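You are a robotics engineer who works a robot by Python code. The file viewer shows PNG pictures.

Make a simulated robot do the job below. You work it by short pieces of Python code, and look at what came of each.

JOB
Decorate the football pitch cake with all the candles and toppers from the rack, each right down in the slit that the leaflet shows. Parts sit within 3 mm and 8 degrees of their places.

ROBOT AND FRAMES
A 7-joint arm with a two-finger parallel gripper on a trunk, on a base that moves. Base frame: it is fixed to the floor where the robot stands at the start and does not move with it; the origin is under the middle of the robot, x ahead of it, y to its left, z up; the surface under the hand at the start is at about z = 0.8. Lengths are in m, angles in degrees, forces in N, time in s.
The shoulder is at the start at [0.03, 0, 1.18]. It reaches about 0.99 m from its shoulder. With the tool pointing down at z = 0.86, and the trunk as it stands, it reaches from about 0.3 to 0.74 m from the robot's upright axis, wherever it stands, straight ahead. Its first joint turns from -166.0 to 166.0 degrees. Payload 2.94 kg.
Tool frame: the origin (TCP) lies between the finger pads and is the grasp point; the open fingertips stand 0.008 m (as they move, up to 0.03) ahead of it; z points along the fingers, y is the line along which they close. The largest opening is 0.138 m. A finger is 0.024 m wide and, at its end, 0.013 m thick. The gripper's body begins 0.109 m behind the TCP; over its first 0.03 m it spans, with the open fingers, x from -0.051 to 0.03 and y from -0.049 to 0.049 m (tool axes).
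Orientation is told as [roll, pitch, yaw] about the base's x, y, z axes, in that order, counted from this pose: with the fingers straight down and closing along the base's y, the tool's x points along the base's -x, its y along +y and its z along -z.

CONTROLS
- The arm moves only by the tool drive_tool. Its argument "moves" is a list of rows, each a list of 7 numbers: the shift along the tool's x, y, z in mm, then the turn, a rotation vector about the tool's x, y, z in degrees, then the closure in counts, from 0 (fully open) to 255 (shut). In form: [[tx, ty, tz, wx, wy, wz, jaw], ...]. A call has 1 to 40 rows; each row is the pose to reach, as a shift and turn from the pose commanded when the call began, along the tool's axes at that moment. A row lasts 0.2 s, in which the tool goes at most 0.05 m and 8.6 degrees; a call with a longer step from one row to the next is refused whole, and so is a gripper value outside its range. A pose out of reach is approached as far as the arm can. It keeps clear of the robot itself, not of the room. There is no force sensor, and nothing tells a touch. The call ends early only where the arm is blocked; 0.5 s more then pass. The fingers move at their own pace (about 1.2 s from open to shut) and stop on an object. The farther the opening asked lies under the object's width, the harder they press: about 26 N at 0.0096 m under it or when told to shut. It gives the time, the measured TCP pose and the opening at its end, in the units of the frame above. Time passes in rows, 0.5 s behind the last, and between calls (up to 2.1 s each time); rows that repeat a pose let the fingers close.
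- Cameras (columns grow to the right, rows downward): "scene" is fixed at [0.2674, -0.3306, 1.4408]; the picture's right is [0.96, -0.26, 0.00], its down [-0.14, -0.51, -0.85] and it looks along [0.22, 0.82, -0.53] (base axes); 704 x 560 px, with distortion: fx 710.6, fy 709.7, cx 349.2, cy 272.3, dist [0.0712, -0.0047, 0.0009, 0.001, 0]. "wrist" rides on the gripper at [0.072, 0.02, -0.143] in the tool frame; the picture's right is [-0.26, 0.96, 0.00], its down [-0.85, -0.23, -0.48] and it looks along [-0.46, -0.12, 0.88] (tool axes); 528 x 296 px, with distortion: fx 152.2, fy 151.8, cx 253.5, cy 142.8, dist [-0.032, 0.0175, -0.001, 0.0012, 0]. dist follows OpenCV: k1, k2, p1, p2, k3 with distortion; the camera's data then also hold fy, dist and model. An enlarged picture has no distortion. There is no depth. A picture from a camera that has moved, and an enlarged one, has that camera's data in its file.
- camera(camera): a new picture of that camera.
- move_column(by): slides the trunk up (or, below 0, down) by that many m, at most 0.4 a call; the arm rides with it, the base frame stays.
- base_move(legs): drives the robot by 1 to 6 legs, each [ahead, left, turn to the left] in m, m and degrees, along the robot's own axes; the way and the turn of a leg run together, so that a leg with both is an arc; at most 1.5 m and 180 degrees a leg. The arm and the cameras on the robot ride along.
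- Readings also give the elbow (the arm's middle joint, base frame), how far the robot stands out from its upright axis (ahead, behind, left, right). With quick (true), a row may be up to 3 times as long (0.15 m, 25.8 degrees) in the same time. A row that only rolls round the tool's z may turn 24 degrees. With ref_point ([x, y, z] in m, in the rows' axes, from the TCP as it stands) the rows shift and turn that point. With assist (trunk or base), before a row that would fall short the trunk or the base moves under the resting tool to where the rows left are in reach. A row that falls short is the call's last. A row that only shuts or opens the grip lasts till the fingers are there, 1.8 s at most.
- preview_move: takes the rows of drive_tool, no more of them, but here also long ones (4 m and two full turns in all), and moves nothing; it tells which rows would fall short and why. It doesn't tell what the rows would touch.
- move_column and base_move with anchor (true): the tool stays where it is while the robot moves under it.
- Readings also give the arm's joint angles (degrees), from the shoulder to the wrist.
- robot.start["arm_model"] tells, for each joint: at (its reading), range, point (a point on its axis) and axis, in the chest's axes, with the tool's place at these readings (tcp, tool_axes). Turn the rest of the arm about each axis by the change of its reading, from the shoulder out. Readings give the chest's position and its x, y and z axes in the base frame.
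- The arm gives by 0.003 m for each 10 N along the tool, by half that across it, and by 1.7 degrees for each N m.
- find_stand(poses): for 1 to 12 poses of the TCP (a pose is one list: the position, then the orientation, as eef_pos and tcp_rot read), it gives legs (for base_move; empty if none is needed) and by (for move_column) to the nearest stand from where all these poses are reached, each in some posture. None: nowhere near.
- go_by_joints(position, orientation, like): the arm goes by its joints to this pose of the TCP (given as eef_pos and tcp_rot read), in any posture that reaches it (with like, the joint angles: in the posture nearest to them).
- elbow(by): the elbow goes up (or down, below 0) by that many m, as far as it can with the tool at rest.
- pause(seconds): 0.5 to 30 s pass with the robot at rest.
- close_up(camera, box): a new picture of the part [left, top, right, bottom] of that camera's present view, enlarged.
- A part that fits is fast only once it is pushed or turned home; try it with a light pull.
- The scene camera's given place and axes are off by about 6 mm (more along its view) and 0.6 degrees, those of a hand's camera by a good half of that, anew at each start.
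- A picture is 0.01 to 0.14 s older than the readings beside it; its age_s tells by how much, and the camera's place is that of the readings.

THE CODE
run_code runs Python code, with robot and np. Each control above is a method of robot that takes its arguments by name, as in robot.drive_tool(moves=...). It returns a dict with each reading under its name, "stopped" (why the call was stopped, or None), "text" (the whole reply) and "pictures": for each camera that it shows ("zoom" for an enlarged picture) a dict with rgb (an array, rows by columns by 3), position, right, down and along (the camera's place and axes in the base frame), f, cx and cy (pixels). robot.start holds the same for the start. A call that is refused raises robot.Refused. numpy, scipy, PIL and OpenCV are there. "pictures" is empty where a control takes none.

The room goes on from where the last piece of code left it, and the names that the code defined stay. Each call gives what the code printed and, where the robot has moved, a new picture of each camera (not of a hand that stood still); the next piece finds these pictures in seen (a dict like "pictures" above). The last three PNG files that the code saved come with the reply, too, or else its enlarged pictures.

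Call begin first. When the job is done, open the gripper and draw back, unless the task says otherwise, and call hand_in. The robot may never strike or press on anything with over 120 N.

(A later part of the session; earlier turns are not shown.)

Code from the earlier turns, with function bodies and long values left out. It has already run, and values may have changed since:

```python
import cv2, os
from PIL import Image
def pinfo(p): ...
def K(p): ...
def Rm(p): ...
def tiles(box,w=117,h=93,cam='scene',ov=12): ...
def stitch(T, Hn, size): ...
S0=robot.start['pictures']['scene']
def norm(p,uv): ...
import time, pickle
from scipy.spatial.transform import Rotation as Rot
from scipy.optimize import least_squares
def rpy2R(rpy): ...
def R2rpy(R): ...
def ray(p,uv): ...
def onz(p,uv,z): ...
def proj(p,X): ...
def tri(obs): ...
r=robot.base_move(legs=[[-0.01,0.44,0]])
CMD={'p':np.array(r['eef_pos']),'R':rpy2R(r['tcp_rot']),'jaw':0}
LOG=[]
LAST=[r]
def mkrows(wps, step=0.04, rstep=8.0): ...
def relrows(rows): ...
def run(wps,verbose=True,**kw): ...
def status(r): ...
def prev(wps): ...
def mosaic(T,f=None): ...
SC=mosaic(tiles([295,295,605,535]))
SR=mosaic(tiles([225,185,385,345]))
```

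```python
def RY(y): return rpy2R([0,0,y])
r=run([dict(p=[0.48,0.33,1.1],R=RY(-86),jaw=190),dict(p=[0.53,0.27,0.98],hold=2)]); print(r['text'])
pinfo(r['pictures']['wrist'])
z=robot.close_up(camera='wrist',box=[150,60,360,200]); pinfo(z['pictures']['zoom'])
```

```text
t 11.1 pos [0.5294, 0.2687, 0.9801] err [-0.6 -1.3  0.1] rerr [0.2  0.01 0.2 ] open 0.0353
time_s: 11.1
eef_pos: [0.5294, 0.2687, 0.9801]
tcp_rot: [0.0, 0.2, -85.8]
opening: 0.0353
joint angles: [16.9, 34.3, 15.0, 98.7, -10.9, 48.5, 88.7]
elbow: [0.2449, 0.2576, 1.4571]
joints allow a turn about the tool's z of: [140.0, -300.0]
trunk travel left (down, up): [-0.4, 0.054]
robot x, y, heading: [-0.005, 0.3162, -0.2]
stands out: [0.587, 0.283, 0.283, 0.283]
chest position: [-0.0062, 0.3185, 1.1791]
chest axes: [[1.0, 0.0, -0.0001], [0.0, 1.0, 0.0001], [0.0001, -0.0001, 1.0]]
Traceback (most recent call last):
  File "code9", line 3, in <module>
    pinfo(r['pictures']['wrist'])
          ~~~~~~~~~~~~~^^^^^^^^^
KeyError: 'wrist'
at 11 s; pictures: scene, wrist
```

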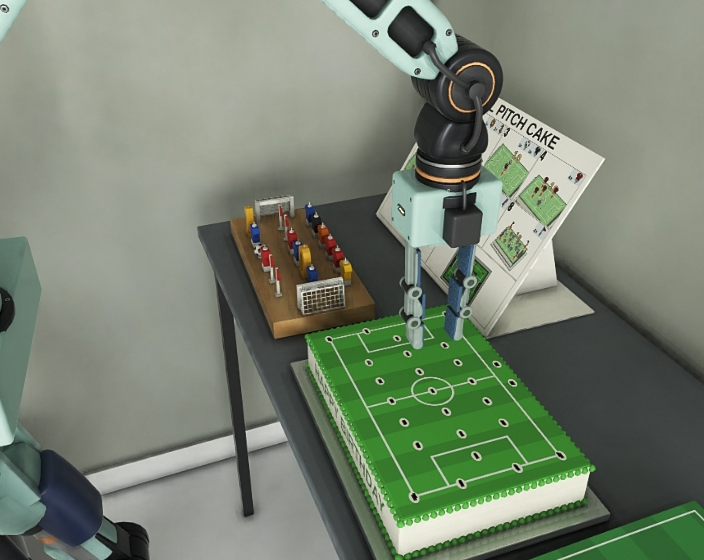

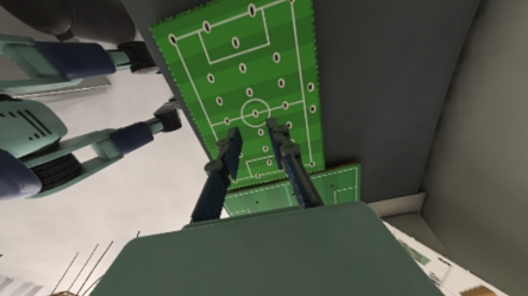

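```python
t0=time.time()
T=tiles([150,0,340,185],w=88,h=49,cam='wrist',ov=8); print(len(T),time.time()-t0)
M=mosaic(T); pinfo(M); Image.fromarray(M['rgb']).save('w.png')
print([ (t['f']) for t in T])
```

```text
15 7.500024318695068
{'position': array([0.5435, 0.3429, 1.122 ]), 'right': array([ 0.9816, -0.1912, -0.0013]), 'down': array([-0.168 , -0.8653,  0.4722]), 'along': array([-0.0914, -0.4633, -0.8815]), 'f': 897.1, 'cx': np.float64(621.2159078196667), 'cy': np.float64(855.1)} (1109, 1137, 3)
[897.1, 898.2, 900.3, 893.9, 896.0, 898.2, 895.9, 905.6, 904.4, 897.1, 909.3, 905.6, 895.9, 906.9, 904.4]
at 11 s; pictures: w.png
```

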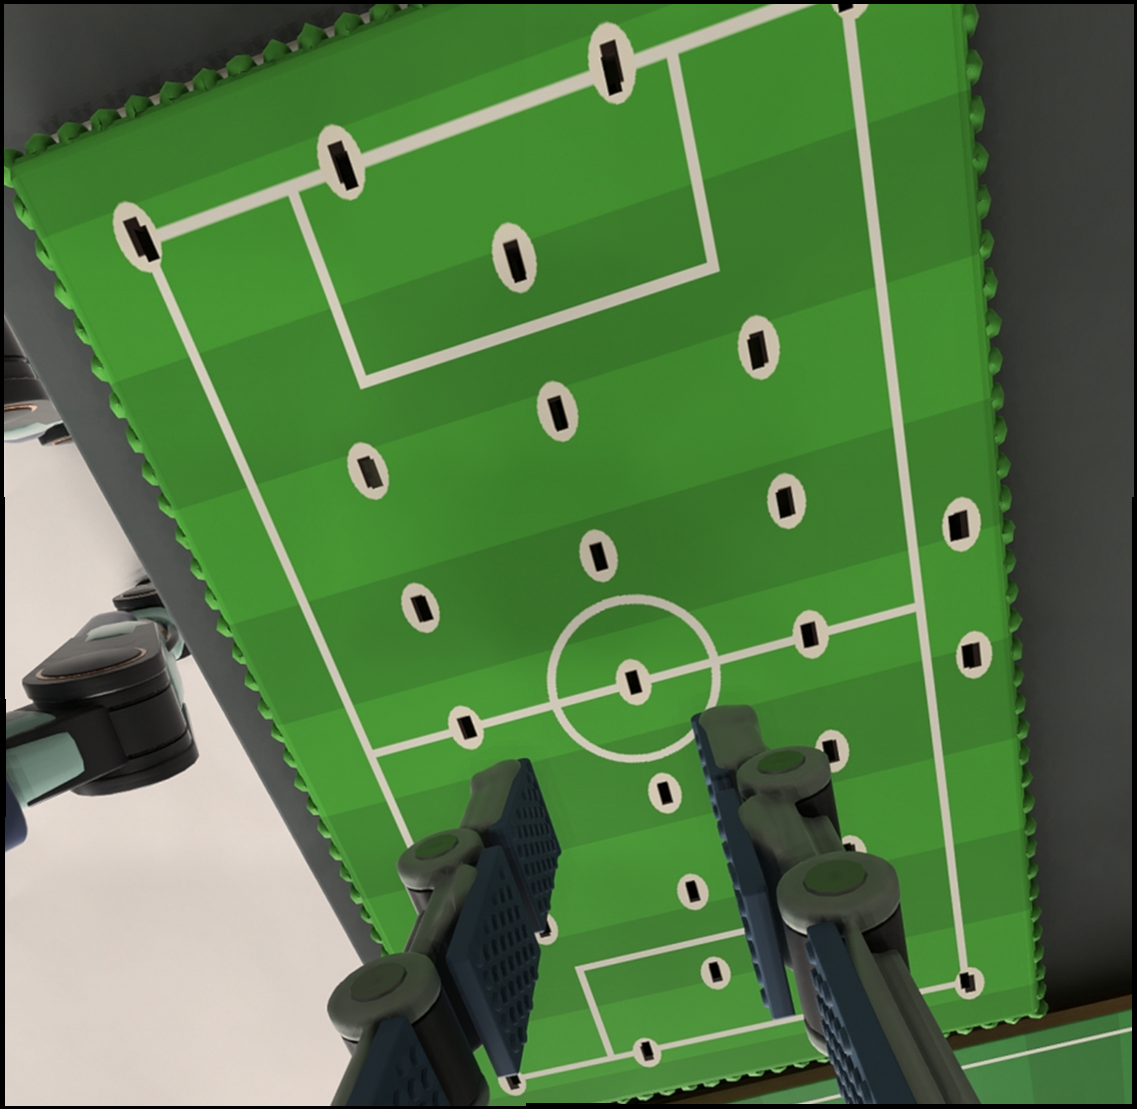

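```python
px={'cNL':(204,268),'gLn':(429,219),'gLf':(697,161),'cFL':(907,117),'m3':(613,262),'m2':(675,355),'m1':(748,462),'m0':(825,577),'m-1':(908,699),'m-2':(997,832),'m-3':(1085,963),
'n2':(444,408),'n1':(509,519),'n0':(580,638),'n-1':(655,765),'n-2':(737,903),'f2':(899,303),'f1':(978,407),'f0':(1062,518),'f-1':(1152,637),'f-2':(1248,765),'d1':(1211,415),'d0':(1303,527),
'cNR':(713,1210),'gRn':(995,1128),'gRf':(1327,1031),'cFR':(1585,955)}
ZC=0.862
P0={k:onz(SC,[v],ZC)[0] for k,v in px.items()}
def rect(p,c,half=(0.012,0.012),res=0.0001,yaw=0.,axes=None):
    # planar patch centred at c; image right = u, image down = v
    if axes is None:
        a=np.radians(yaw); ex=np.array([np.cos(a),np.sin(a),0]); ey=np.array([-np.sin(a),np.cos(a),0]); u,v=-ey,-ex
    else: u,v=map(np.array,axes)
    w,h=int(2*half[0]/res)+1,int(2*half[1]/res)+1
    o=np.array(c)-u*res*(w-1)/2-v*res*(h-1)/2
    A=np.c_[u*res,v*res,o]
    H=K(p)@Rm(p)@np.c_[u*res,v*res,o-p['position']]
    return cv2.warpPerspective(p['rgb'],H,(w,h),flags=cv2.INTER_CUBIC|cv2.WARP_INVERSE_MAP),A,H
def findmark(p,c,search=0.016):
    im,A,H=rect(p,c,half=(search,search),res=0.0002,yaw=4.2)
    f=im.astype(float); 
    r_,g_,b_=f[...,0],f[...,1],f[...,2]
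    # white-ness by blue channel
    bw=np.percentile(b_,97); bg=np.median(b_)
    if bw-bg<60: return None
    m=(b_>(bw+bg)/2).astype(np.uint8)
    from scipy import ndimage as ni
    mf=ni.binary_fill_holes(m).astype(np.uint8)
    mo=cv2.morphologyEx(mf,cv2.MORPH_OPEN,cv2.getStructuringElement(cv2.MORPH_ELLIPSE,(33,33)))
    n,lab,st,cen=cv2.connectedComponentsWithStats(mo)
    best=None
    for i in range(1,n):
        ar=st[i,4]*0.04
        if 105<ar<150 and st[i,0]>2 and st[i,1]>2 and st[i,0]+st[i,2]<im.shape[1]-2 and st[i,1]+st[i,3]<im.shape[0]-2:
            # the surround must be green or white
            ring=(cv2.dilate((lab==i).astype(np.uint8),np.ones((15,15)))>0)&(cv2.dilate(mf,np.ones((5,5)))==0)
            if np.mean((g_>r_*1.3)[ring]&(g_>b_*1.5)[ring])<0.99: continue
            q=H@np.r_[cen[i],1]; best=(q[:2]/q[2],ar,A@np.r_[cen[i],1])
    return best
for k in P0:
    a=findmark(SC,P0[k]); b=findmark(M,P0[k])
    print(k,P0[k], None if a is None else round(a[1],1), None if b is None else (round(b[1],1),(1000*(b[2]-P0[k])).round(1)))
```

```text
cNL [0.4395 0.4011 0.862 ] 113.8 (np.float64(114.4), array([-4.9, -7.3,  0. ]))
gLn [0.4925 0.4052 0.862 ] 113.7 (np.float64(114.9), array([-5.1, -7.1,  0. ]))
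gLf [0.5579 0.4101 0.862 ] 114.6 (np.float64(115.0), array([-5.1, -6.6,  0. ]))
cFL [0.6106 0.4136 0.862 ] 114.3 None
m3 [0.5273 0.3793 0.862 ] 113.0 (np.float64(114.8), array([-4.9, -6.9,  0. ]))
m2 [0.5298 0.3448 0.862 ] 114.1 (np.float64(113.2), array([-4.5, -6.9,  0. ]))
m1 [0.5327 0.3074 0.862 ] 113.3 (np.float64(114.0), array([-4.4, -7. ,  0. ]))
m0 [0.5354 0.27   0.862 ] 113.4 (np.float64(115.2), array([-4.2, -7. ,  0. ]))
m-1 [0.5384 0.2328 0.862 ] 112.5 (np.float64(114.2), array([-4.1, -7.2,  0. ]))
m-2 [0.5411 0.1952 0.862 ] 113.4 (np.float64(115.1), array([-3.7, -7.2,  0. ]))
m-3 [0.5436 0.1607 0.862 ] 113.1 (np.float64(113.6), array([-3.5, -7.1,  0. ]))
n2 [0.4768 0.3409 0.862 ] 113.4 (np.float64(112.9), array([-4.6, -7.3,  0. ]))
n1 [0.4795 0.3035 0.862 ] 113.3 (np.float64(114.4), array([-4.2, -7.3,  0. ]))
n0 [0.4824 0.266  0.862 ] 113.8 (np.float64(114.2), array([-4.1, -7.2,  0. ]))
n-1 [0.4852 0.2287 0.862 ] 113.5 None
n-2 [0.4881 0.1911 0.862 ] 114.2 None
f2 [0.5829 0.349  0.862 ] 113.1 (np.float64(114.5), array([-4.6, -6.7,  0. ]))
f1 [0.5857 0.3114 0.862 ] 113.7 (np.float64(113.8), array([-4.4, -6.7,  0. ]))
f0 [0.5886 0.274  0.862 ] 113.6 (np.float64(115.0), array([-4.2, -6.7,  0. ]))
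f-1 [0.5914 0.2365 0.862 ] 113.3 None
f-2 [0.594  0.1989 0.862 ] 113.5 None
d1 [0.6321 0.296  0.862 ] 113.0 (np.float64(115.2), array([-4.3, -6.5,  0. ]))
d0 [0.6348 0.2585 0.862 ] 112.5 (np.float64(114.9), array([-3.9, -6.4,  0. ]))
cNR [0.4601 0.1258 0.862 ] 114.7 None
gRn [0.5131 0.1297 0.862 ] 114.8 (np.float64(115.4), array([-3.2, -7. ,  0. ]))
gRf [0.5784 0.1345 0.862 ] 114.0 None
cFR [0.6315 0.1386 0.862 ] 114.2 None
at 11 s; pictures: none, as the robot has not moved
```

```python
VIEWS=[]
def marks_of(p):
    o={}
    for k in P0:
        c=P0[k]+np.array([-0.003,-0.005,0])
        if (c-p['position'])@p['along']<0.02: continue
        uv=proj(p,c)[0]
        if not(20<uv[0]<p['rgb'].shape[1]-20 and 20<uv[1]<p['rgb'].shape[0]-20): continue
        b=findmark(p,c)
        if b is not None: o[k]=norm(p,b[0])[0]
    return o
def addview(M):
    r=LAST[0]
    VIEWS.append(dict(M=M,obs=marks_of(M),cp=CMD['p'].copy(),cR=CMD['R'].copy(),mp=np.array(r['eef_pos']),mR=rpy2R(r['tcp_rot']),q=r['joint angles']))
    print(len(VIEWS[-1]['obs']),'marks')
addview(M)
def wmos(box=[130,0,390,190],w=132,h=74): return mosaic(tiles(box,w=w,h=h,cam='wrist',ov=8),f=700)
for p,rpy in [([0.53,0.27,0.91],[0,0,-86]),([0.47,0.16,0.92],[0,0,-86]),([0.60,0.16,0.92],[0,0,-86]),([0.59,0.33,0.92],[0,0,-86]),([0.47,0.33,0.92],[0,0,-86]),([0.53,0.22,1.04],[0,0,-86]),([0.55,0.27,0.93],[0,0,-40]),([0.56,0.27,0.93],[0,0,4]),([0.55,0.29,0.93],[0,0,50]),([0.53,0.31,0.93],[0,0,94]),([0.53,0.22,0.98],[0,0,94])]:
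    r=run([dict(p=p,R=rpy2R(rpy),jaw=190,hold=3)]); addview(wmos())
```

```text
19 marks
t 12.1 pos [0.53, 0.2699, 0.909] err [ 0.  -0.1 -1. ] rerr [0.19 0.11 0.2 ] open 0.0353
15 marks
t 13.6 pos [0.4703, 0.1577, 0.921] err [ 0.3 -2.3  1. ] rerr [0.2  0.01 0.2 ] open 0.0353
12 marks
t 15.1 pos [0.6001, 0.1597, 0.9191] err [ 0.1 -0.3 -0.9] rerr [0.19 0.11 0.2 ] open 0.0353
12 marks
t 17.0 pos [0.5903, 0.3294, 0.9196] err [ 0.3 -0.6 -0.4] rerr [ 0.11 -0.19 -0.  ] open 0.0353
12 marks
t 18.3 pos [0.47, 0.3305, 0.9202] err [0.  0.5 0.2] rerr [ 0.11 -0.19 -0.  ] open 0.0353
18 marks
t 20.0 pos [0.5302, 0.2187, 1.0387] err [ 0.2 -1.3 -1.3] rerr [ 0.21 -0.09 -0.  ] open 0.0353
21 marks
t 21.9 pos [0.5504, 0.2691, 0.9292] err [ 0.4 -0.9 -0.8] rerr [ 0.36 -0.04  0.2 ] open 0.0353
18 marks
t 23.8 pos [0.5598, 0.2693, 0.929] err [-0.2 -0.7 -1. ] rerr [0.2  0.01 0.1 ] open 0.0353
21 marks
t 25.7 pos [0.5496, 0.2901, 0.9294] err [-0.4  0.1 -0.6] rerr [ 0.01 -0.14 -0.  ] open 0.0353
14 marks
t 27.6 pos [0.5305, 0.3096, 0.9296] err [ 0.5 -0.4 -0.4] rerr [-0.01  0.2  -0.1 ] open 0.0353
11 marks
t 28.9 pos [0.5303, 0.219, 0.9805] err [ 0.3 -1.   0.5] rerr [ 0.09  0.11 -0.3 ] open 0.0353
0 marks
at 29 s; pictures: scene, wrist, 165_zoom.png, 166_zoom.png, 167_zoom.png
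```

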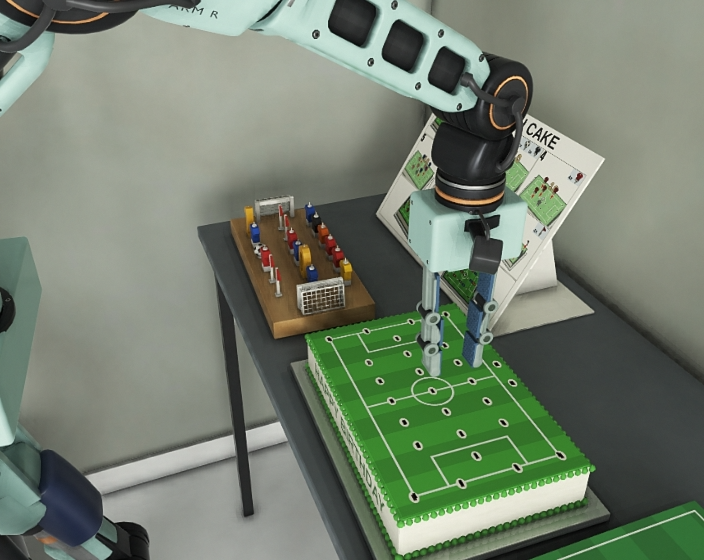

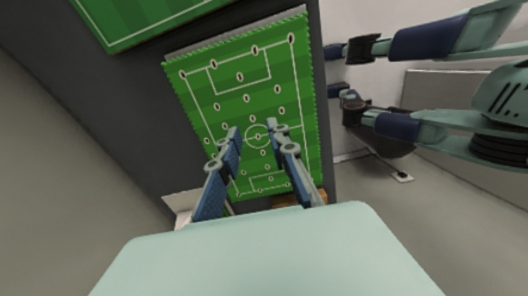

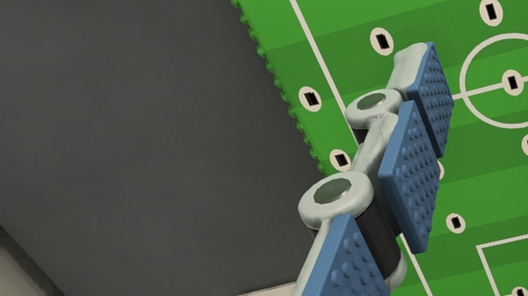

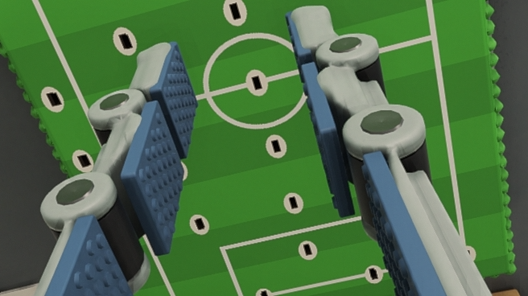

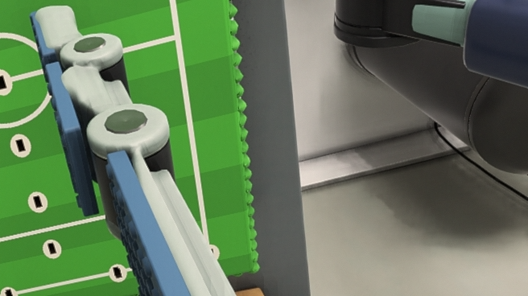

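```python
def tiny(): Image.fromarray(np.zeros((8,8,3),np.uint8)).save('t.png')
# nominal hand-eye from readings
hp=[];hR=[]
for v in VIEWS:
    hp.append(v['mR'].T@(v['M']['position']-v['mp'])); hR.append(v['mR'].T@Rm(v['M']).T)
print(np.array(hp)*1000)
HP0=np.mean(hp,0); HR0=Rot.from_matrix(hR).mean().as_matrix()
print([np.degrees(Rot.from_matrix(HR0.T@x).magnitude()).round(2) for x in hR])
SOBS={}
for k in P0:
    a=findmark(SC,P0[k]); SOBS[k]=norm(SC,a[0])[0]
keys=list(P0); VV=[v for v in VIEWS if len(v['obs'])>5]
SR0=Rot.from_matrix(Rm(S0).T).as_matrix(); SP0=S0['position'].copy()
def ex(v): return Rot.from_rotvec(v).as_matrix()
def unpack(x):
    hp=HP0+x[0:3]; hR=HR0@ex(x[3:6]); sp=SP0+x[6:9]; sR=SR0@ex(x[9:12])
    P=np.array([P0[k] for k in keys])+x[14:14+3*len(keys)].reshape(-1,3)
    d=x[14+3*len(keys):].reshape(-1,6)
    return hp,hR,sp,sR,P,d
def res(x,ref='m',detail=False):
    hp,hR,sp,sR,P,d=unpack(x); out=[]; det=[]
    for v,dd in zip(VV,d):
        tp=v[ref+'p']+dd[:3]; tR=ex(dd[3:])@v[ref+'R']
        cp=tp+tR@hp; cR=tR@hR
        idx=[keys.index(k) for k in v['obs']]; c=(P[idx]-cp)@cR
        e=(c[:,:2]/c[:,2:]*(1+x[12])-np.array(list(v['obs'].values())))
        out.append(e.ravel()/0.0005); det.append(np.sqrt(np.mean(e**2)))
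        out.append(dd[:3]/0.0005); out.append(dd[3:]/np.radians(0.1))
    c=(P-sp)@sR; e=c[:,:2]/c[:,2:]*(1+x[13])-np.array([SOBS[k] for k in keys]); out.append(e.ravel()/0.00012); det.append(np.sqrt(np.mean(e**2)))
    out+= [x[0:3]/0.004,x[3:6]/np.radians(0.5),x[6:9]/0.008,x[9:12]/np.radians(0.6),x[12:14]/0.005]
    return det if detail else np.concatenate(out)
for ref in 'cm':
    s=least_squares(res,np.zeros(14+3*len(keys)+6*len(VV)),args=(ref,),x_scale=0.001,loss='soft_l1')
    hp,hR,sp,sR,P,d=unpack(s.x)
    print(ref,'cost',s.cost,'HE',s.x[:3]*1000,np.degrees(s.x[3:6]),'S',s.x[6:9]*1000,np.degrees(s.x[9:12]),'f',s.x[12:14])
    print(np.array(res(s.x,ref,True))*1000)
    print(np.c_[d[:,:3]*1000,np.degrees(d[:,3:])].round(2))
    print('m0',P[keys.index('m0')], 'z',P[:,2].mean(),P[:,2].std())
tiny()
```

```text
[[  73.463    19.4964 -141.6444]
 [  72.8803   19.0052 -141.9799]
 [  72.6616   18.134  -141.9472]
 [  71.6406   18.113  -141.4826]
 [  72.5872   19.6921 -143.0057]
 [  72.5338   18.9819 -141.6082]
 [  71.7322   17.9593 -141.4193]
 [  74.6536   20.6993 -142.0338]
 [  72.0968   21.3049 -142.3265]
 [  70.0095   20.1639 -143.3578]
 [  71.7971   20.6279 -142.6289]
 [  69.8725   19.2146 -143.1889]]
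[np.float64(0.11), np.float64(0.14), np.float64(0.03), np.float64(0.07), np.float64(0.14), np.float64(0.12), np.float64(0.14), np.float64(0.22), np.float64(0.17), np.float64(0.04), np.float64(0.11), np.float64(0.13)]
c cost 20.057358493011215 HE [5.7668 1.6668 0.0654] [-0.1231 -0.109  -0.0874] S [ 1.8636 -0.5709  0.0225] [-0.1035 -0.3124 -0.119 ] f [0.0031 0.    ]
[0.1379 0.0908 0.0981 0.0942 0.0835 0.087  0.0663 0.0972 0.0658 0.0839 0.1079 0.0173]
[[-0.56 -0.07  0.04  0.09  0.07  0.05]
 [ 0.    0.34 -0.26  0.07  0.06  0.05]
 [ 0.08 -0.49  0.81  0.05 -0.02  0.05]
 [-0.39  0.31  0.17  0.03  0.1   0.04]
 [ 0.6   0.13 -0.   -0.06 -0.02 -0.01]
 [ 0.08  0.35  0.29 -0.12 -0.14 -0.01]
 [ 0.06 -0.21 -0.5  -0.04 -0.01 -0.01]
 [ 0.02 -0.63 -0.59  0.   -0.09  0.05]
 [ 0.22  0.19 -0.02  0.03 -0.01 -0.05]
 [-0.08  0.1   0.25 -0.08 -0.05 -0.08]
 [-0.07 -0.25 -0.13  0.    0.06 -0.23]]
m0 [0.5318 0.2676 0.8632] z 0.8632311129994373 0.00024233545679207066
m cost 18.149968659570305 HE [ 6.0094  1.7807 -0.0423] [-0.1587 -0.1496 -0.0754] S [ 2.1129 -3.4877 -1.2406] [ 0.0321 -0.3906 -0.1482] f [ 0.0025 -0.0005]
[0.1356 0.0962 0.0945 0.0655 0.0968 0.0804 0.0715 0.1046 0.0693 0.0764 0.0661 0.0164]
[[ 0.07  0.4  -0.45  0.08  0.02 -0.04]
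 [ 0.09 -0.14  0.23  0.04 -0.05 -0.04]
 [-0.1   0.87 -0.83  0.04 -0.02 -0.03]
 [-0.1  -0.11  0.19  0.02  0.02 -0.04]
 [ 0.3   0.33  0.12 -0.02  0.06  0.09]
 [-0.1  -0.7  -0.25 -0.06 -0.    0.09]
 [-0.12 -0.07  0.3  -0.03  0.02  0.1 ]
 [-0.25 -0.31 -0.26 -0.15 -0.05 -0.03]
 [ 0.54  0.43  0.5   0.01 -0.01 -0.03]
 [ 0.22 -0.3   0.37 -0.01  0.04  0.02]
 [-0.52 -0.1  -0.21  0.01  0.03 -0.02]]
m0 [0.5318 0.2673 0.8626] z 0.8626071619563396 4.722363583053108e-05
at 29 s; pictures: t.png
```

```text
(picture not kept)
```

```python
for p,rpy in [([0.53,0.27,0.97],[0,0,4]),([0.53,0.25,0.95],[0,0,-86]),([0.53,0.25,0.95],[25,0,-86]),([0.53,0.25,0.95],[-20,0,-86]),([0.53,0.25,0.95],[0,25,-86]),([0.53,0.25,0.95],[0,-25,-86]),([0.53,0.25,0.95],[0,0,-86])]:
    print(prev([dict(p=p,R=rpy2R(rpy))]))
    r=run([dict(p=p,R=rpy2R(rpy),jaw=190,hold=3)]); addview(wmos([110,0,410,200]))
VV=[v for v in VIEWS if len(v['obs'])>5]
for v in VV:
    v['ap']=(v['cp']+v['mp'])/2; v['aR']=Rot.from_matrix([v['cR'],v['mR']]).mean().as_matrix()
for ref in 'cma':
    s=least_squares(res,np.zeros(14+3*len(keys)+6*len(VV)),args=(ref,),x_scale=0.001,loss='soft_l1')
    hp,hR,sp,sR,P,d=unpack(s.x)
    print(ref,'cost',s.cost,'HE',hp*1000,np.degrees(s.x[3:6]),'S',s.x[6:9]*1000,np.degrees(s.x[9:12]),'f',s.x[12:14])
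    print('std',(d[:,:3]*1000).std(0),np.degrees(d[:,3:]).std(0))
    print('m0',P[keys.index('m0')], 'z',P[:,2].mean(),P[:,2].std())
print(np.array(res(s.x,ref,True))*1000)
print(np.c_[d[:,:3]*1000,np.degrees(d[:,3:])].round(2))
tiny()
```

```text
every row is in reach
t 32.0 pos [0.5314, 0.2697, 0.9701] err [ 1.4 -0.3  0.1] rerr [ 0.1   0.01 -0.  ] open 0.0353
22 marks
every row is in reach
t 35.1 pos [0.5295, 0.2497, 0.9501] err [-0.5 -0.3  0.1] rerr [0.1  0.01 0.  ] open 0.0353
19 marks
every row is in reach
t 36.6 pos [0.5306, 0.2505, 0.9511] err [0.6 0.5 1.1] rerr [0.09 0.21 0.1 ] open 0.0353
17 marks
every row is in reach
t 38.5 pos [0.5308, 0.2507, 0.9512] err [0.8 0.7 1.2] rerr [0.1  0.01 0.1 ] open 0.0353
19 marks
every row is in reach
t 40.0 pos [0.5299, 0.2489, 0.9498] err [-0.1 -1.1 -0.2] rerr [ 0.21 -0.08 -0.04] open 0.0353
18 marks
every row is in reach
t 42.1 pos [0.5305, 0.2504, 0.9495] err [ 0.5  0.4 -0.5] rerr [ 0.09  0.19 -0.18] open 0.0353
15 marks
every row is in reach
t 43.6 pos [0.529, 0.2508, 0.9496] err [-1.   0.8 -0.4] rerr [-0.01  0.2  -0.1 ] open 0.0353
19 marks
c cost 40.247731472797895 HE [  77.9708   21.0913 -150.8643] [-0.1304 -0.0868 -0.1701] S [ 3.1665 -0.2582  8.1438] [-0.1025 -0.4059 -0.1983] f [ 0.0025 -0.0008]
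std [0.3381 0.3638 0.3686] [0.0686 0.0673 0.1038]
m0 [0.5317 0.2676 0.8721] z 0.872047268508433 0.00024346398066456507
m cost 38.77737862966003 HE [  77.9908   21.3346 -150.3924] [-0.1308 -0.1444 -0.0928] S [ 2.8884 -2.6709  7.0144] [ 0.0105 -0.4235 -0.1427] f [ 0.0019 -0.0012]
std [0.4923 0.4472 0.491 ] [0.0602 0.0494 0.0588]
m0 [0.5319 0.2675 0.871 ] z 0.8709640861158027 7.415141147732186e-05
a cost 27.729364643386987 HE [  78.0404   21.2391 -150.7817] [-0.1321 -0.1163 -0.1389] S [ 3.0514 -1.7506  7.9469] [-0.0479 -0.4249 -0.1695] f [ 0.0022 -0.0011]
std [0.3192 0.216  0.2456] [0.057  0.0438 0.0632]
m0 [0.5318 0.2676 0.8716] z 0.8715768508039464 0.00015522237145201162
[0.1378 0.09   0.0988 0.0751 0.0802 0.0897 0.0658 0.1138 0.0677 0.0609 0.0875 0.0967 0.0672 0.086  0.1097 0.0724 0.1332 0.0871 0.0191]
[[-0.36  0.19 -0.2   0.09  0.04  0.03]
 [-0.08  0.16  0.01  0.06 -0.    0.03]
 [-0.    0.17  0.01  0.04 -0.04  0.03]
 [-0.23  0.22  0.2   0.03  0.04  0.02]
 [ 0.28  0.34  0.06 -0.04  0.02  0.06]
 [-0.2  -0.23  0.05 -0.09 -0.08  0.07]
 [-0.07 -0.14 -0.09 -0.04 -0.01  0.07]
 [-0.14 -0.47 -0.42 -0.06 -0.08  0.04]
 [ 0.43  0.36  0.24  0.02 -0.02 -0.02]
 [ 0.17 -0.    0.33 -0.04 -0.01 -0.01]
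 [-0.28 -0.01 -0.14  0.01  0.04 -0.1 ]
 [-0.48 -0.22 -0.15 -0.01  0.04 -0.05]
 [ 0.14  0.   -0.06  0.07  0.03  0.09]
 [ 0.01 -0.2  -0.35 -0.01 -0.04 -0.04]
 [ 0.44 -0.05 -0.22  0.01  0.09 -0.01]
 [-0.46 -0.16  0.4   0.09 -0.01 -0.06]
 [ 0.35 -0.14  0.51 -0.11  0.01 -0.1 ]
 [ 0.66  0.16 -0.08 -0.03 -0.01 -0.14]]
at 44 s; pictures: scene, wrist, t.png
```

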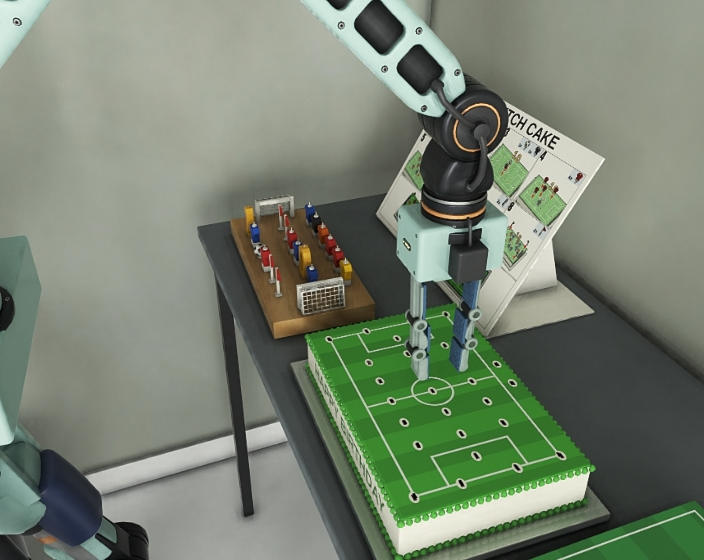

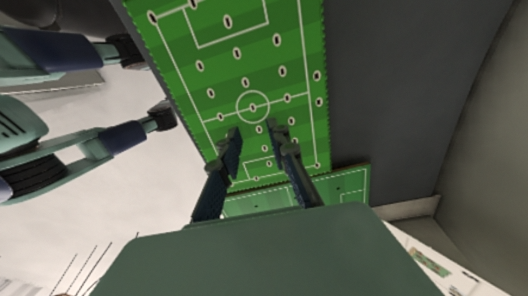

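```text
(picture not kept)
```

```python
HP,HR,SP,SRR=hp.copy(),hR.copy(),sp.copy(),sR.copy(); FW,FS=1+s.x[12],1+s.x[13]
MK={k:P[i].copy() for i,k in enumerate(keys)}; ZC=P[:,2].mean()
def setcam(p,pos,R,fs):
    q=dict(p); q['position']=np.array(pos); q['right'],q['down'],q['along']=R.T; q['f']=p['f']*fs
    if 'fy' in p: q['fy']=p['fy']*fs
    return q
def calS(p): return setcam(p,SP,SRR,FS)
def toolpose():
    r=LAST[0]
    return (CMD['p']+np.array(r['eef_pos']))/2, Rot.from_matrix([CMD['R'],rpy2R(r['tcp_rot'])]).mean().as_matrix()
def calW(p,pose=None):
    tp,tR=pose or toolpose(); q=setcam(p,tp+tR@HP,tR@HR,FW); q['tp']=tp; q['tR']=tR; return q
for v,dd in zip(VV,d): v['C']=calW(v['M'],(v['ap']+dd[:3],ex(dd[3:])@v['aR']))
SCc=calS(SC); SRc=calS(SR)
dv=sum((MK[a]-MK[b]) for a,b in [('cNL','cNR'),('cFL','cFR'),('gLn','gRn'),('gLf','gRf'),('m3','m-3')])
CY=np.degrees(np.arctan2(-dv[0],dv[1])); CO=np.mean([MK[k] for k in keys if k[0]!='d'],0); CO[2]=ZC
RC=Rot.from_euler('z',CY,degrees=True).as_matrix(); print(CY,CO)
for k in keys: print(k,(1000*RC.T@(MK[k]-CO)).round(2))
def grid(im,res,step=0.002,col=(255,0,0)):
    im=im.copy(); h,w=im.shape[:2]; n=int(round(step/res))
    for i in range(-20,21):
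        for j in range(-20,21):
            x,y=w//2+i*n,h//2+j*n
            if 0<=x<w and 0<=y<h: cv2.circle(im,(x,y),2 if i==j==0 else 1,col if (i and j) else (0,255,255),-1)
    return im
ims=[]
for k in ['cNL','cFL','cNR','cFR','gLn','n2','f-2','m0','d1','m3']:
    best=min([v for v in VV if k in v['obs']],key=lambda v:np.linalg.norm(v['C']['position']-MK[k]))
    a=rect(best['C'],MK[k],half=(0.009,0.006),res=0.00005,yaw=CY)[0]; b=rect(SCc,MK[k],half=(0.009,0.006),res=0.00005,yaw=CY)[0]
    im=np.vstack([a,b]); im=(255*(im/255.)**0.5).astype(np.uint8); im=np.vstack([grid(im[:241],0.00005),grid(im[241:],0.00005)]); cv2.putText(im,k,(5,20),0,0.7,(0,0,0),2); ims.append(im)
Image.fromarray(np.vstack([np.hstack(ims[:5]),np.hstack(ims[5:])])).save('a.png')
```

```text
4.670048066293796 [0.5318 0.2676 0.8716]
cNL [-85.62 137.76  -0.12]
gLn [-32.65 137.81  -0.18]
gLf [ 32.62 137.85  -0.27]
cFL [ 85.63 137.82  -0.3 ]
m3 [ -0.01 109.46  -0.15]
m2 [-0.   75.01 -0.13]
m1 [ 0.   37.5  -0.04]
m0 [-0.   -0.    0.01]
m-1 [ -0.01 -37.49   0.07]
m-2 [  0.   -74.99   0.15]
m-3 [  -0.01 -109.45    0.19]
n2 [-53.02  74.98  -0.05]
n1 [-53.02  37.49  -0.01]
n0 [-53.01  -0.02   0.03]
n-1 [-53.   -37.5    0.11]
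n-2 [-52.99 -74.97   0.21]
f2 [53.02 75.   -0.17]
f1 [53.03 37.51 -0.1 ]
f0 [53.03 -0.01 -0.05]
f-1 [ 53.02 -37.51   0.  ]
f-2 [ 53.01 -75.     0.07]
d1 [97.91 18.74 -0.14]
d0 [ 97.89 -18.76  -0.05]
cNR [ -85.57 -137.8     0.28]
gRn [ -32.64 -137.81    0.22]
gRf [  32.63 -137.84    0.19]
cFR [  85.56 -137.8     0.2 ]
at 44 s; pictures: a.png
```

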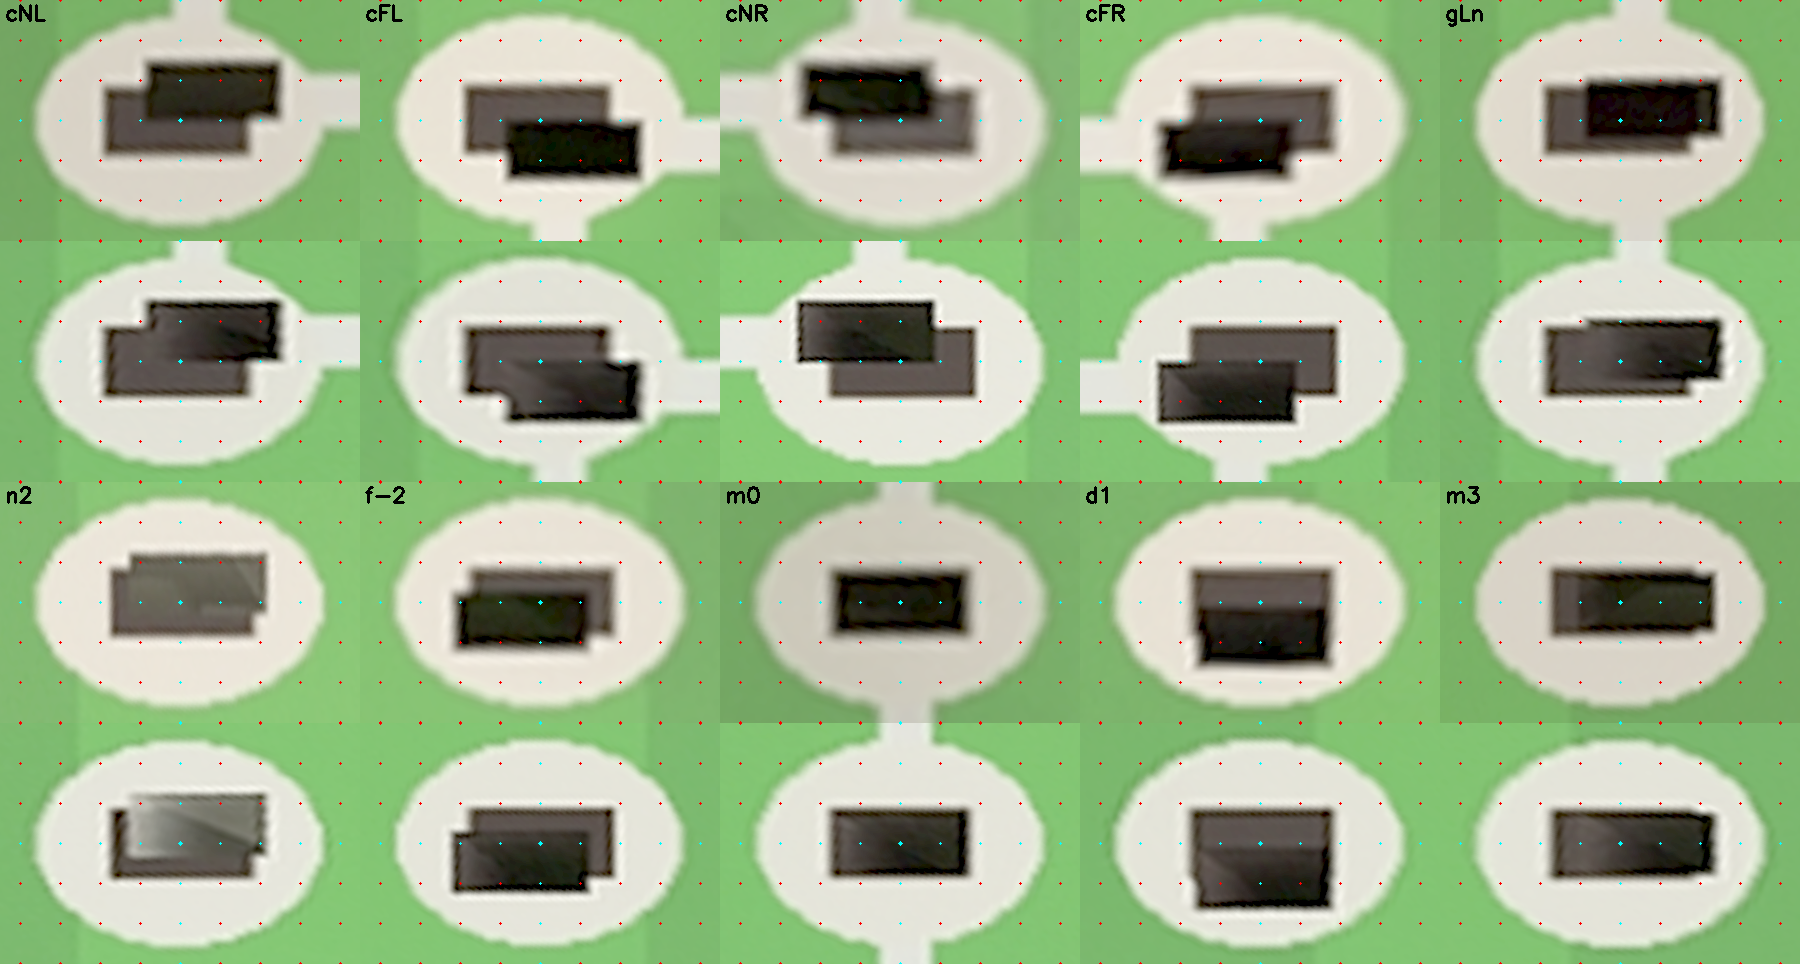

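```python
HL={'cNL':(-84,136),'cFL':(84,136),'cNR':(-84,-136),'cFR':(84,-136),'gL':(0,136),'gR':(0,-136),'d1':(96,18.5),'d0':(96,-18.5),'m3':(0,108),'m-3':(0,-108)}
for rname,x in (('n',-52),('m',0),('f',52)):
    for i in range(-2,3): HL[rname+str(i)]=(x,37*i)
def hole(k):
    x,y=HL[k]; return CO+RC@np.array([x*1.001,y*1.001,-0.0017*y-0.001*x])/1000
YW=CY-90
RV=[]
for p,yaw in [([0.46,0.45,0.98],YW),([0.455,0.54,0.955],YW),([0.45,0.64,0.955],YW),([0.44,0.74,0.955],YW)]:
    r=run([dict(p=p,R=RY(yaw),jaw=190,hold=3)])
    RV.append(calW(mosaic(tiles([150,0,360,180],w=110,h=62,cam='wrist',ov=8),f=800)))
Image.fromarray(RV[1]['rgb']).save('a.png');Image.fromarray(RV[3]['rgb']).save('b.png')
```

```text
t 45.5 pos [0.4606, 0.45, 0.9798] err [ 0.6  0.  -0.2] rerr [-0.08 -0.21 -0.07] open 0.0353
t 46.8 pos [0.455, 0.5426, 0.9548] err [ 0.   2.6 -0.2] rerr [-0.08 -0.21 -0.07] open 0.0353
t 48.1 pos [0.4503, 0.6417, 0.9546] err [ 0.3  1.7 -0.4] rerr [-0.08 -0.21 -0.07] open 0.0353
t 49.6 pos [0.4397, 0.7399, 0.9552] err [-0.3 -0.1  0.2] rerr [-0.08 -0.21 -0.07] open 0.0353
at 50 s; pictures: scene, wrist, a.png, b.png
```

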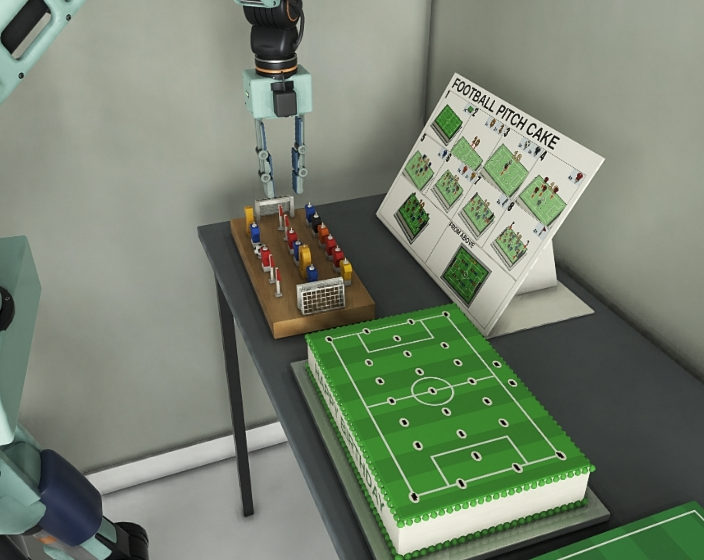

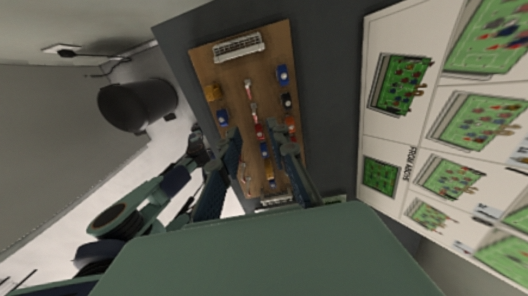

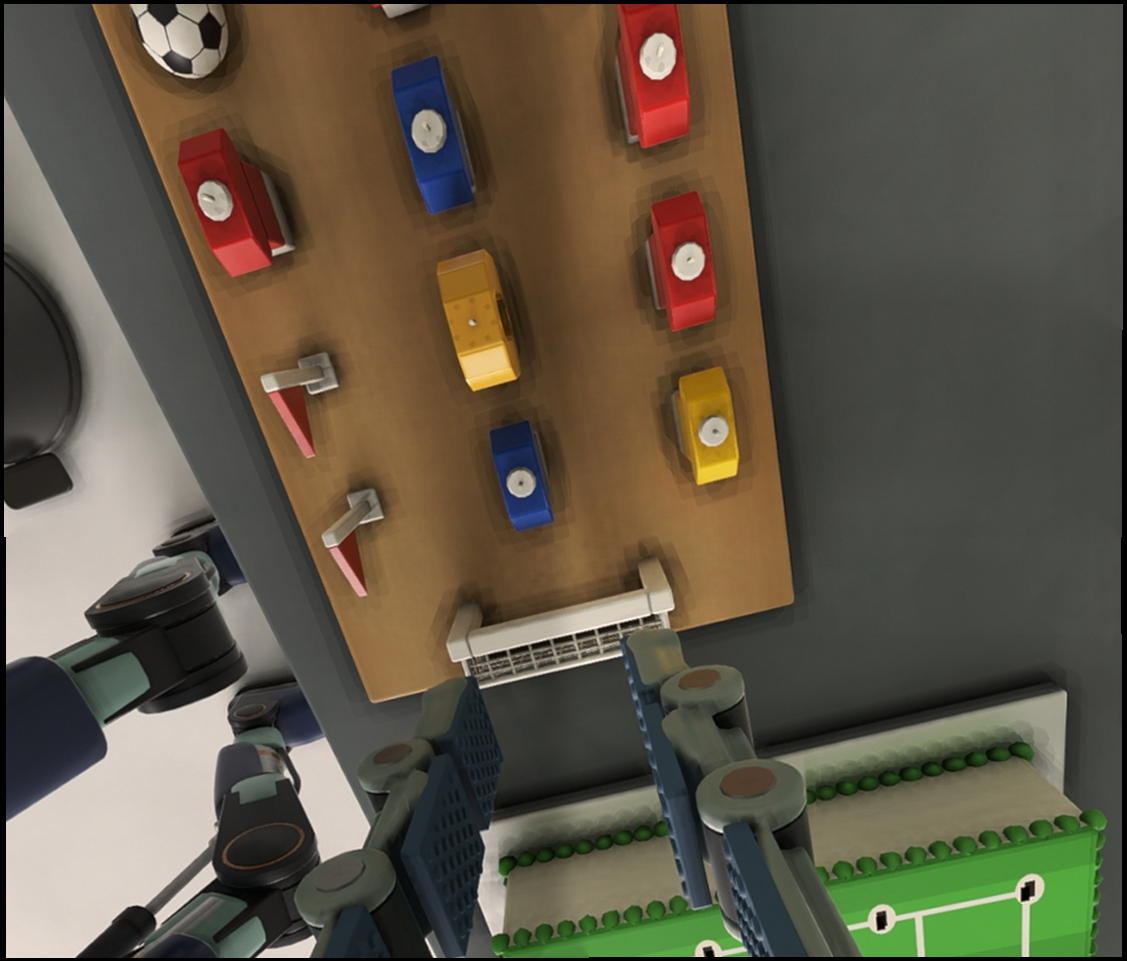

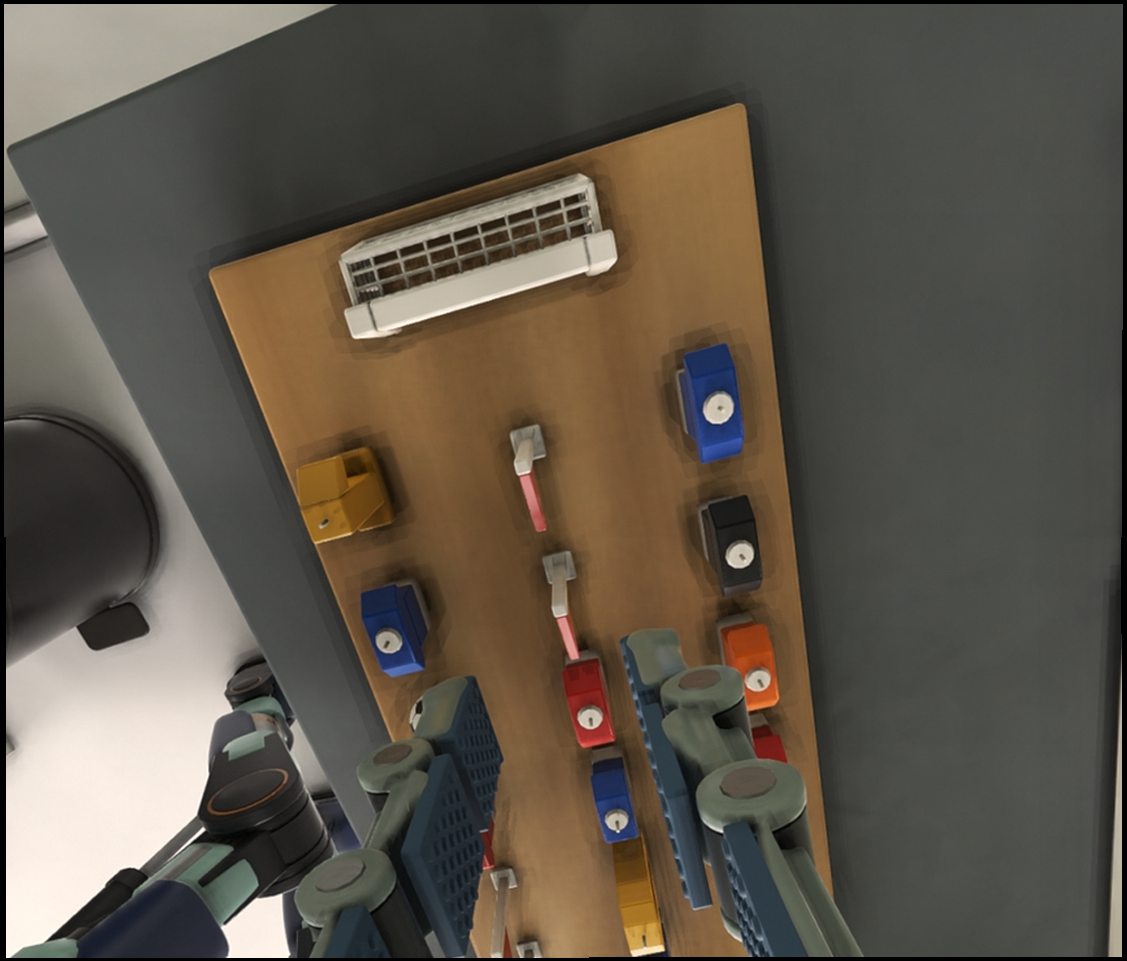

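```python
def triP(obs):
    X,e=tri(obs); return X,[float(x) for x in e]
wick={'blueF':((509,127),3,(718,407)),'black':((547,187),3,(739,554)),'orange':((588,252),3,(757,679)),'redF1':((631,318),1,(658,55)),'redF2':((677,389),1,(688,261)),'yellow':((725,463),1,(713,431)),
'redM':((400,281),3,(590,718)),'blueM1':((438,349),1,(429,130)),'blueM2':((521,500),1,(521,482)),'blueN':((176,244),3,(388,640)),'redN':((240,381),1,(214,200))}
RP={}
for k,(a,i,b) in wick.items():
    X,e=triP([(SRc,a),(RV[i],b)]); RP[k]=X; print(k,X,e,(1000*RC.T@(X-CO)).round(1))
print('zero',triP([(SRc,(477,356)),(RV[1],(472,322))]))
print('one',triP([(SRc,(141,118)),(RV[3],(321,526))]))
print('rack corners',triP([(SRc,(291,832)),(RV[1],(371,701))]),triP([(SRc,(902,715)),(RV[1],(793,602))]),triP([(SRc,(32,210)),(RV[3],(209,271))]))
print('flag tops',triP([(SRc,(311,501)),(RV[1],(329,538))]),triP([(SRc,(274,422)),(RV[1],(269,382))]),triP([(SRc,(330,121)),(RV[3],(523,464))]),triP([(SRc,(363,182)),(RV[3],(561,609))]))
for i in range(3):
    r=robot.pause(seconds=1); LAST[0]=r; status(r)
```

```text
blueF [0.4938 0.7923 0.8676] [0.18, 0.18] [  4.9 526.1  -4. ]
black [0.4963 0.7512 0.8679] [0.14, 0.14] [  4.  484.9  -3.7]
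orange [0.499  0.7101 0.8677] [0.13, 0.13] [  3.4 443.7  -3.9]
redF1 [0.5019 0.6699 0.8678] [0.17, 0.17] [  2.9 403.4  -3.8]
redF2 [0.5045 0.6288 0.868 ] [0.31, 0.31] [  2.2 362.2  -3.6]
yellow [0.5071 0.5879 0.8684] [0.37, 0.37] [  1.5 321.3  -3.2]
redM [0.4442 0.7064 0.8682] [0.13, 0.13] [-51.5 444.5  -3.4]
blueM1 [0.447  0.6661 0.8682] [0.13, 0.13] [-52.1 404.1  -3.3]
blueM2 [0.4522 0.5843 0.8682] [0.17, 0.17] [-53.5 322.2  -3.4]
blueN [0.3868 0.7443 0.8682] [0.25, 0.25] [-105.7  487.    -3.4]
redN [0.3921 0.6623 0.8686] [0.18, 0.18] [-107.1  404.9   -2.9]
zero (array([0.4498, 0.6251, 0.8885]), [0.31, 0.31])
one (array([0.3841, 0.7848, 0.8887]), [0.26, 0.26])
rack corners (array([0.3776, 0.5111, 0.8289]), [0.26, 0.26]) (array([0.536 , 0.5208, 0.8285]), [0.23, 0.23]) (array([0.3554, 0.8521, 0.828 ]), [0.11, 0.11])
flag tops (array([0.3974, 0.581 , 0.8788]), [0.45, 0.45]) (array([0.3948, 0.6216, 0.879 ]), [0.44, 0.44]) (array([0.4395, 0.7889, 0.8784]), [0.37, 0.37]) (array([0.442 , 0.7477, 0.8787]), [0.06, 0.06])
t 50.6 pos [0.4396, 0.74, 0.955] err [-0.4  0.   0. ] rerr [-0.08 -0.21 -0.07] open 0.0353
t 51.6 pos [0.4396, 0.74, 0.955] err [-0.4  0.   0. ] rerr [-0.08 -0.21 -0.07] open 0.0353
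t 52.6 pos [0.4396, 0.74, 0.955] err [-0.4  0.   0. ] rerr [-0.08 -0.21 -0.07] open 0.0353
at 53 s; pictures: scene, wrist
```

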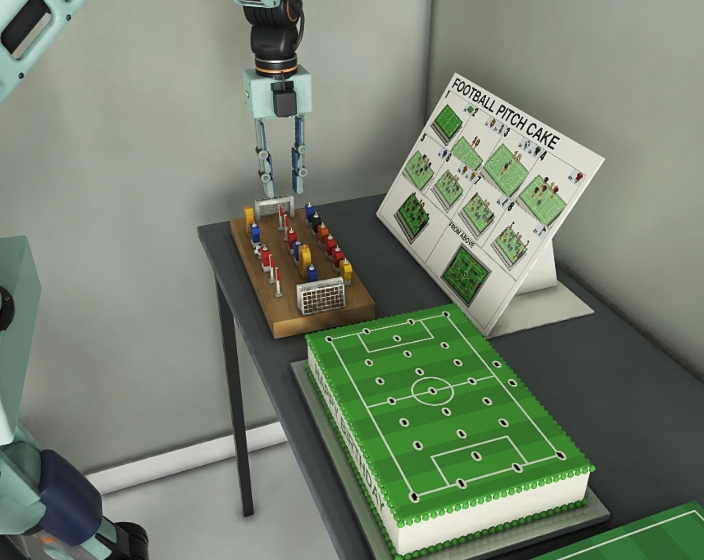

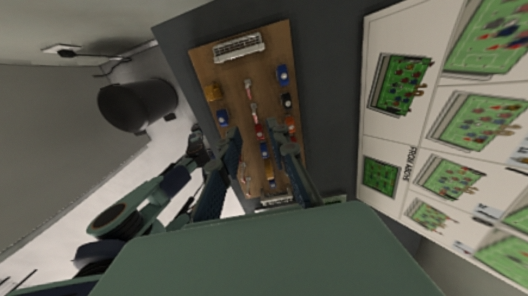

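```python
def zS(X,half=0.03,minw=117):
    uv=proj(calS(S0),X)[0]; dist=(np.array(X)-SP)@SRR[:,2]; w=max(minw,2*half*710/dist); h=w*0.795
    b=[uv[0]-w/2,uv[1]-h/2,uv[0]+w/2,uv[1]+h/2]; 
    dx=max(0,-b[0])-max(0,b[2]-704); dy=max(0,-b[1])-max(0,b[3]-560)
    return calS(robot.close_up(camera='scene',box=[int(round(b[0]+dx)),int(round(b[1]+dy)),int(round(b[2]+dx)),int(round(b[3]+dy))])['pictures']['zoom'])
def zW(box=[205,85,305,165]):
    return calW(mosaic(tiles(box,w=box[2]-box[0],h=int((box[2]-box[0])*0.56),cam='wrist',ov=8),f=900))
def mark(im,p,Xs,col=(255,0,255),r=2,s=1):
    for uv in proj(p,Xs): cv2.circle(im,(int(round(((uv[0]+.5)*s-.5)*16)),int(round(((uv[1]+.5)*s-.5)*16))),r*16,col,-1,cv2.LINE_AA,4)
    return im
def crop(p,X,w,h,s=1):
    uv=proj(p,X)[0]; q=dict(p); x0,y0=uv[0]-w/2/s,uv[1]-h/2/s
    q['rgb']=cv2.warpAffine(p['rgb'],np.array([[1/s,0,x0],[0,1/s,y0]]),(w,h),flags=cv2.INTER_CUBIC|cv2.WARP_INVERSE_MAP)
    q['f']=p['f']*s; q['cx']=(p['cx']-x0)*s; q['cy']=(p['cy']-y0)*s; return q
run([dict(p=[0.46,0.45,0.98]),dict(p=[0.53,0.27,0.96]),dict(p=[0.53,0.27,0.94],step=0.01,hold=2)])
ims=[]
for j in (200,232):
    r=run([dict(jaw=j,hold=4)]); tp,tR=toolpose(); o=r['opening']/2
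    a=crop(zS(tp+[0,0,0.0]),tp+[0,0,-0.005],600,560,1.3); b=crop(zW(),tp+[0,0,-0.02],600,560,1.6)
    pts=[tp+tR@np.array([x,y,z]) for x in(-0.012,0.012) for y in(-o,o) for z in (0.0,0.01,0.02,0.03)]
    ims.append(np.hstack([mark(q['rgb'].copy(),q,pts) for q in (a,b)]))
Image.fromarray(np.vstack(ims)).save('a.png')
```

```text
t 56.1 pos [0.5319, 0.2689, 0.9406] err [ 1.9 -1.1  0.6] rerr [-0.08 -0.21 -0.07] open 0.0353
t 57.5 pos [0.532, 0.2689, 0.9405] err [ 2.  -1.1  0.5] rerr [-0.08 -0.21 -0.07] open 0.0302
t 59.1 pos [0.532, 0.2689, 0.9405] err [ 2.  -1.1  0.5] rerr [-0.08 -0.21 -0.07] open 0.0119
at 59 s; pictures: scene, wrist, a.png
```

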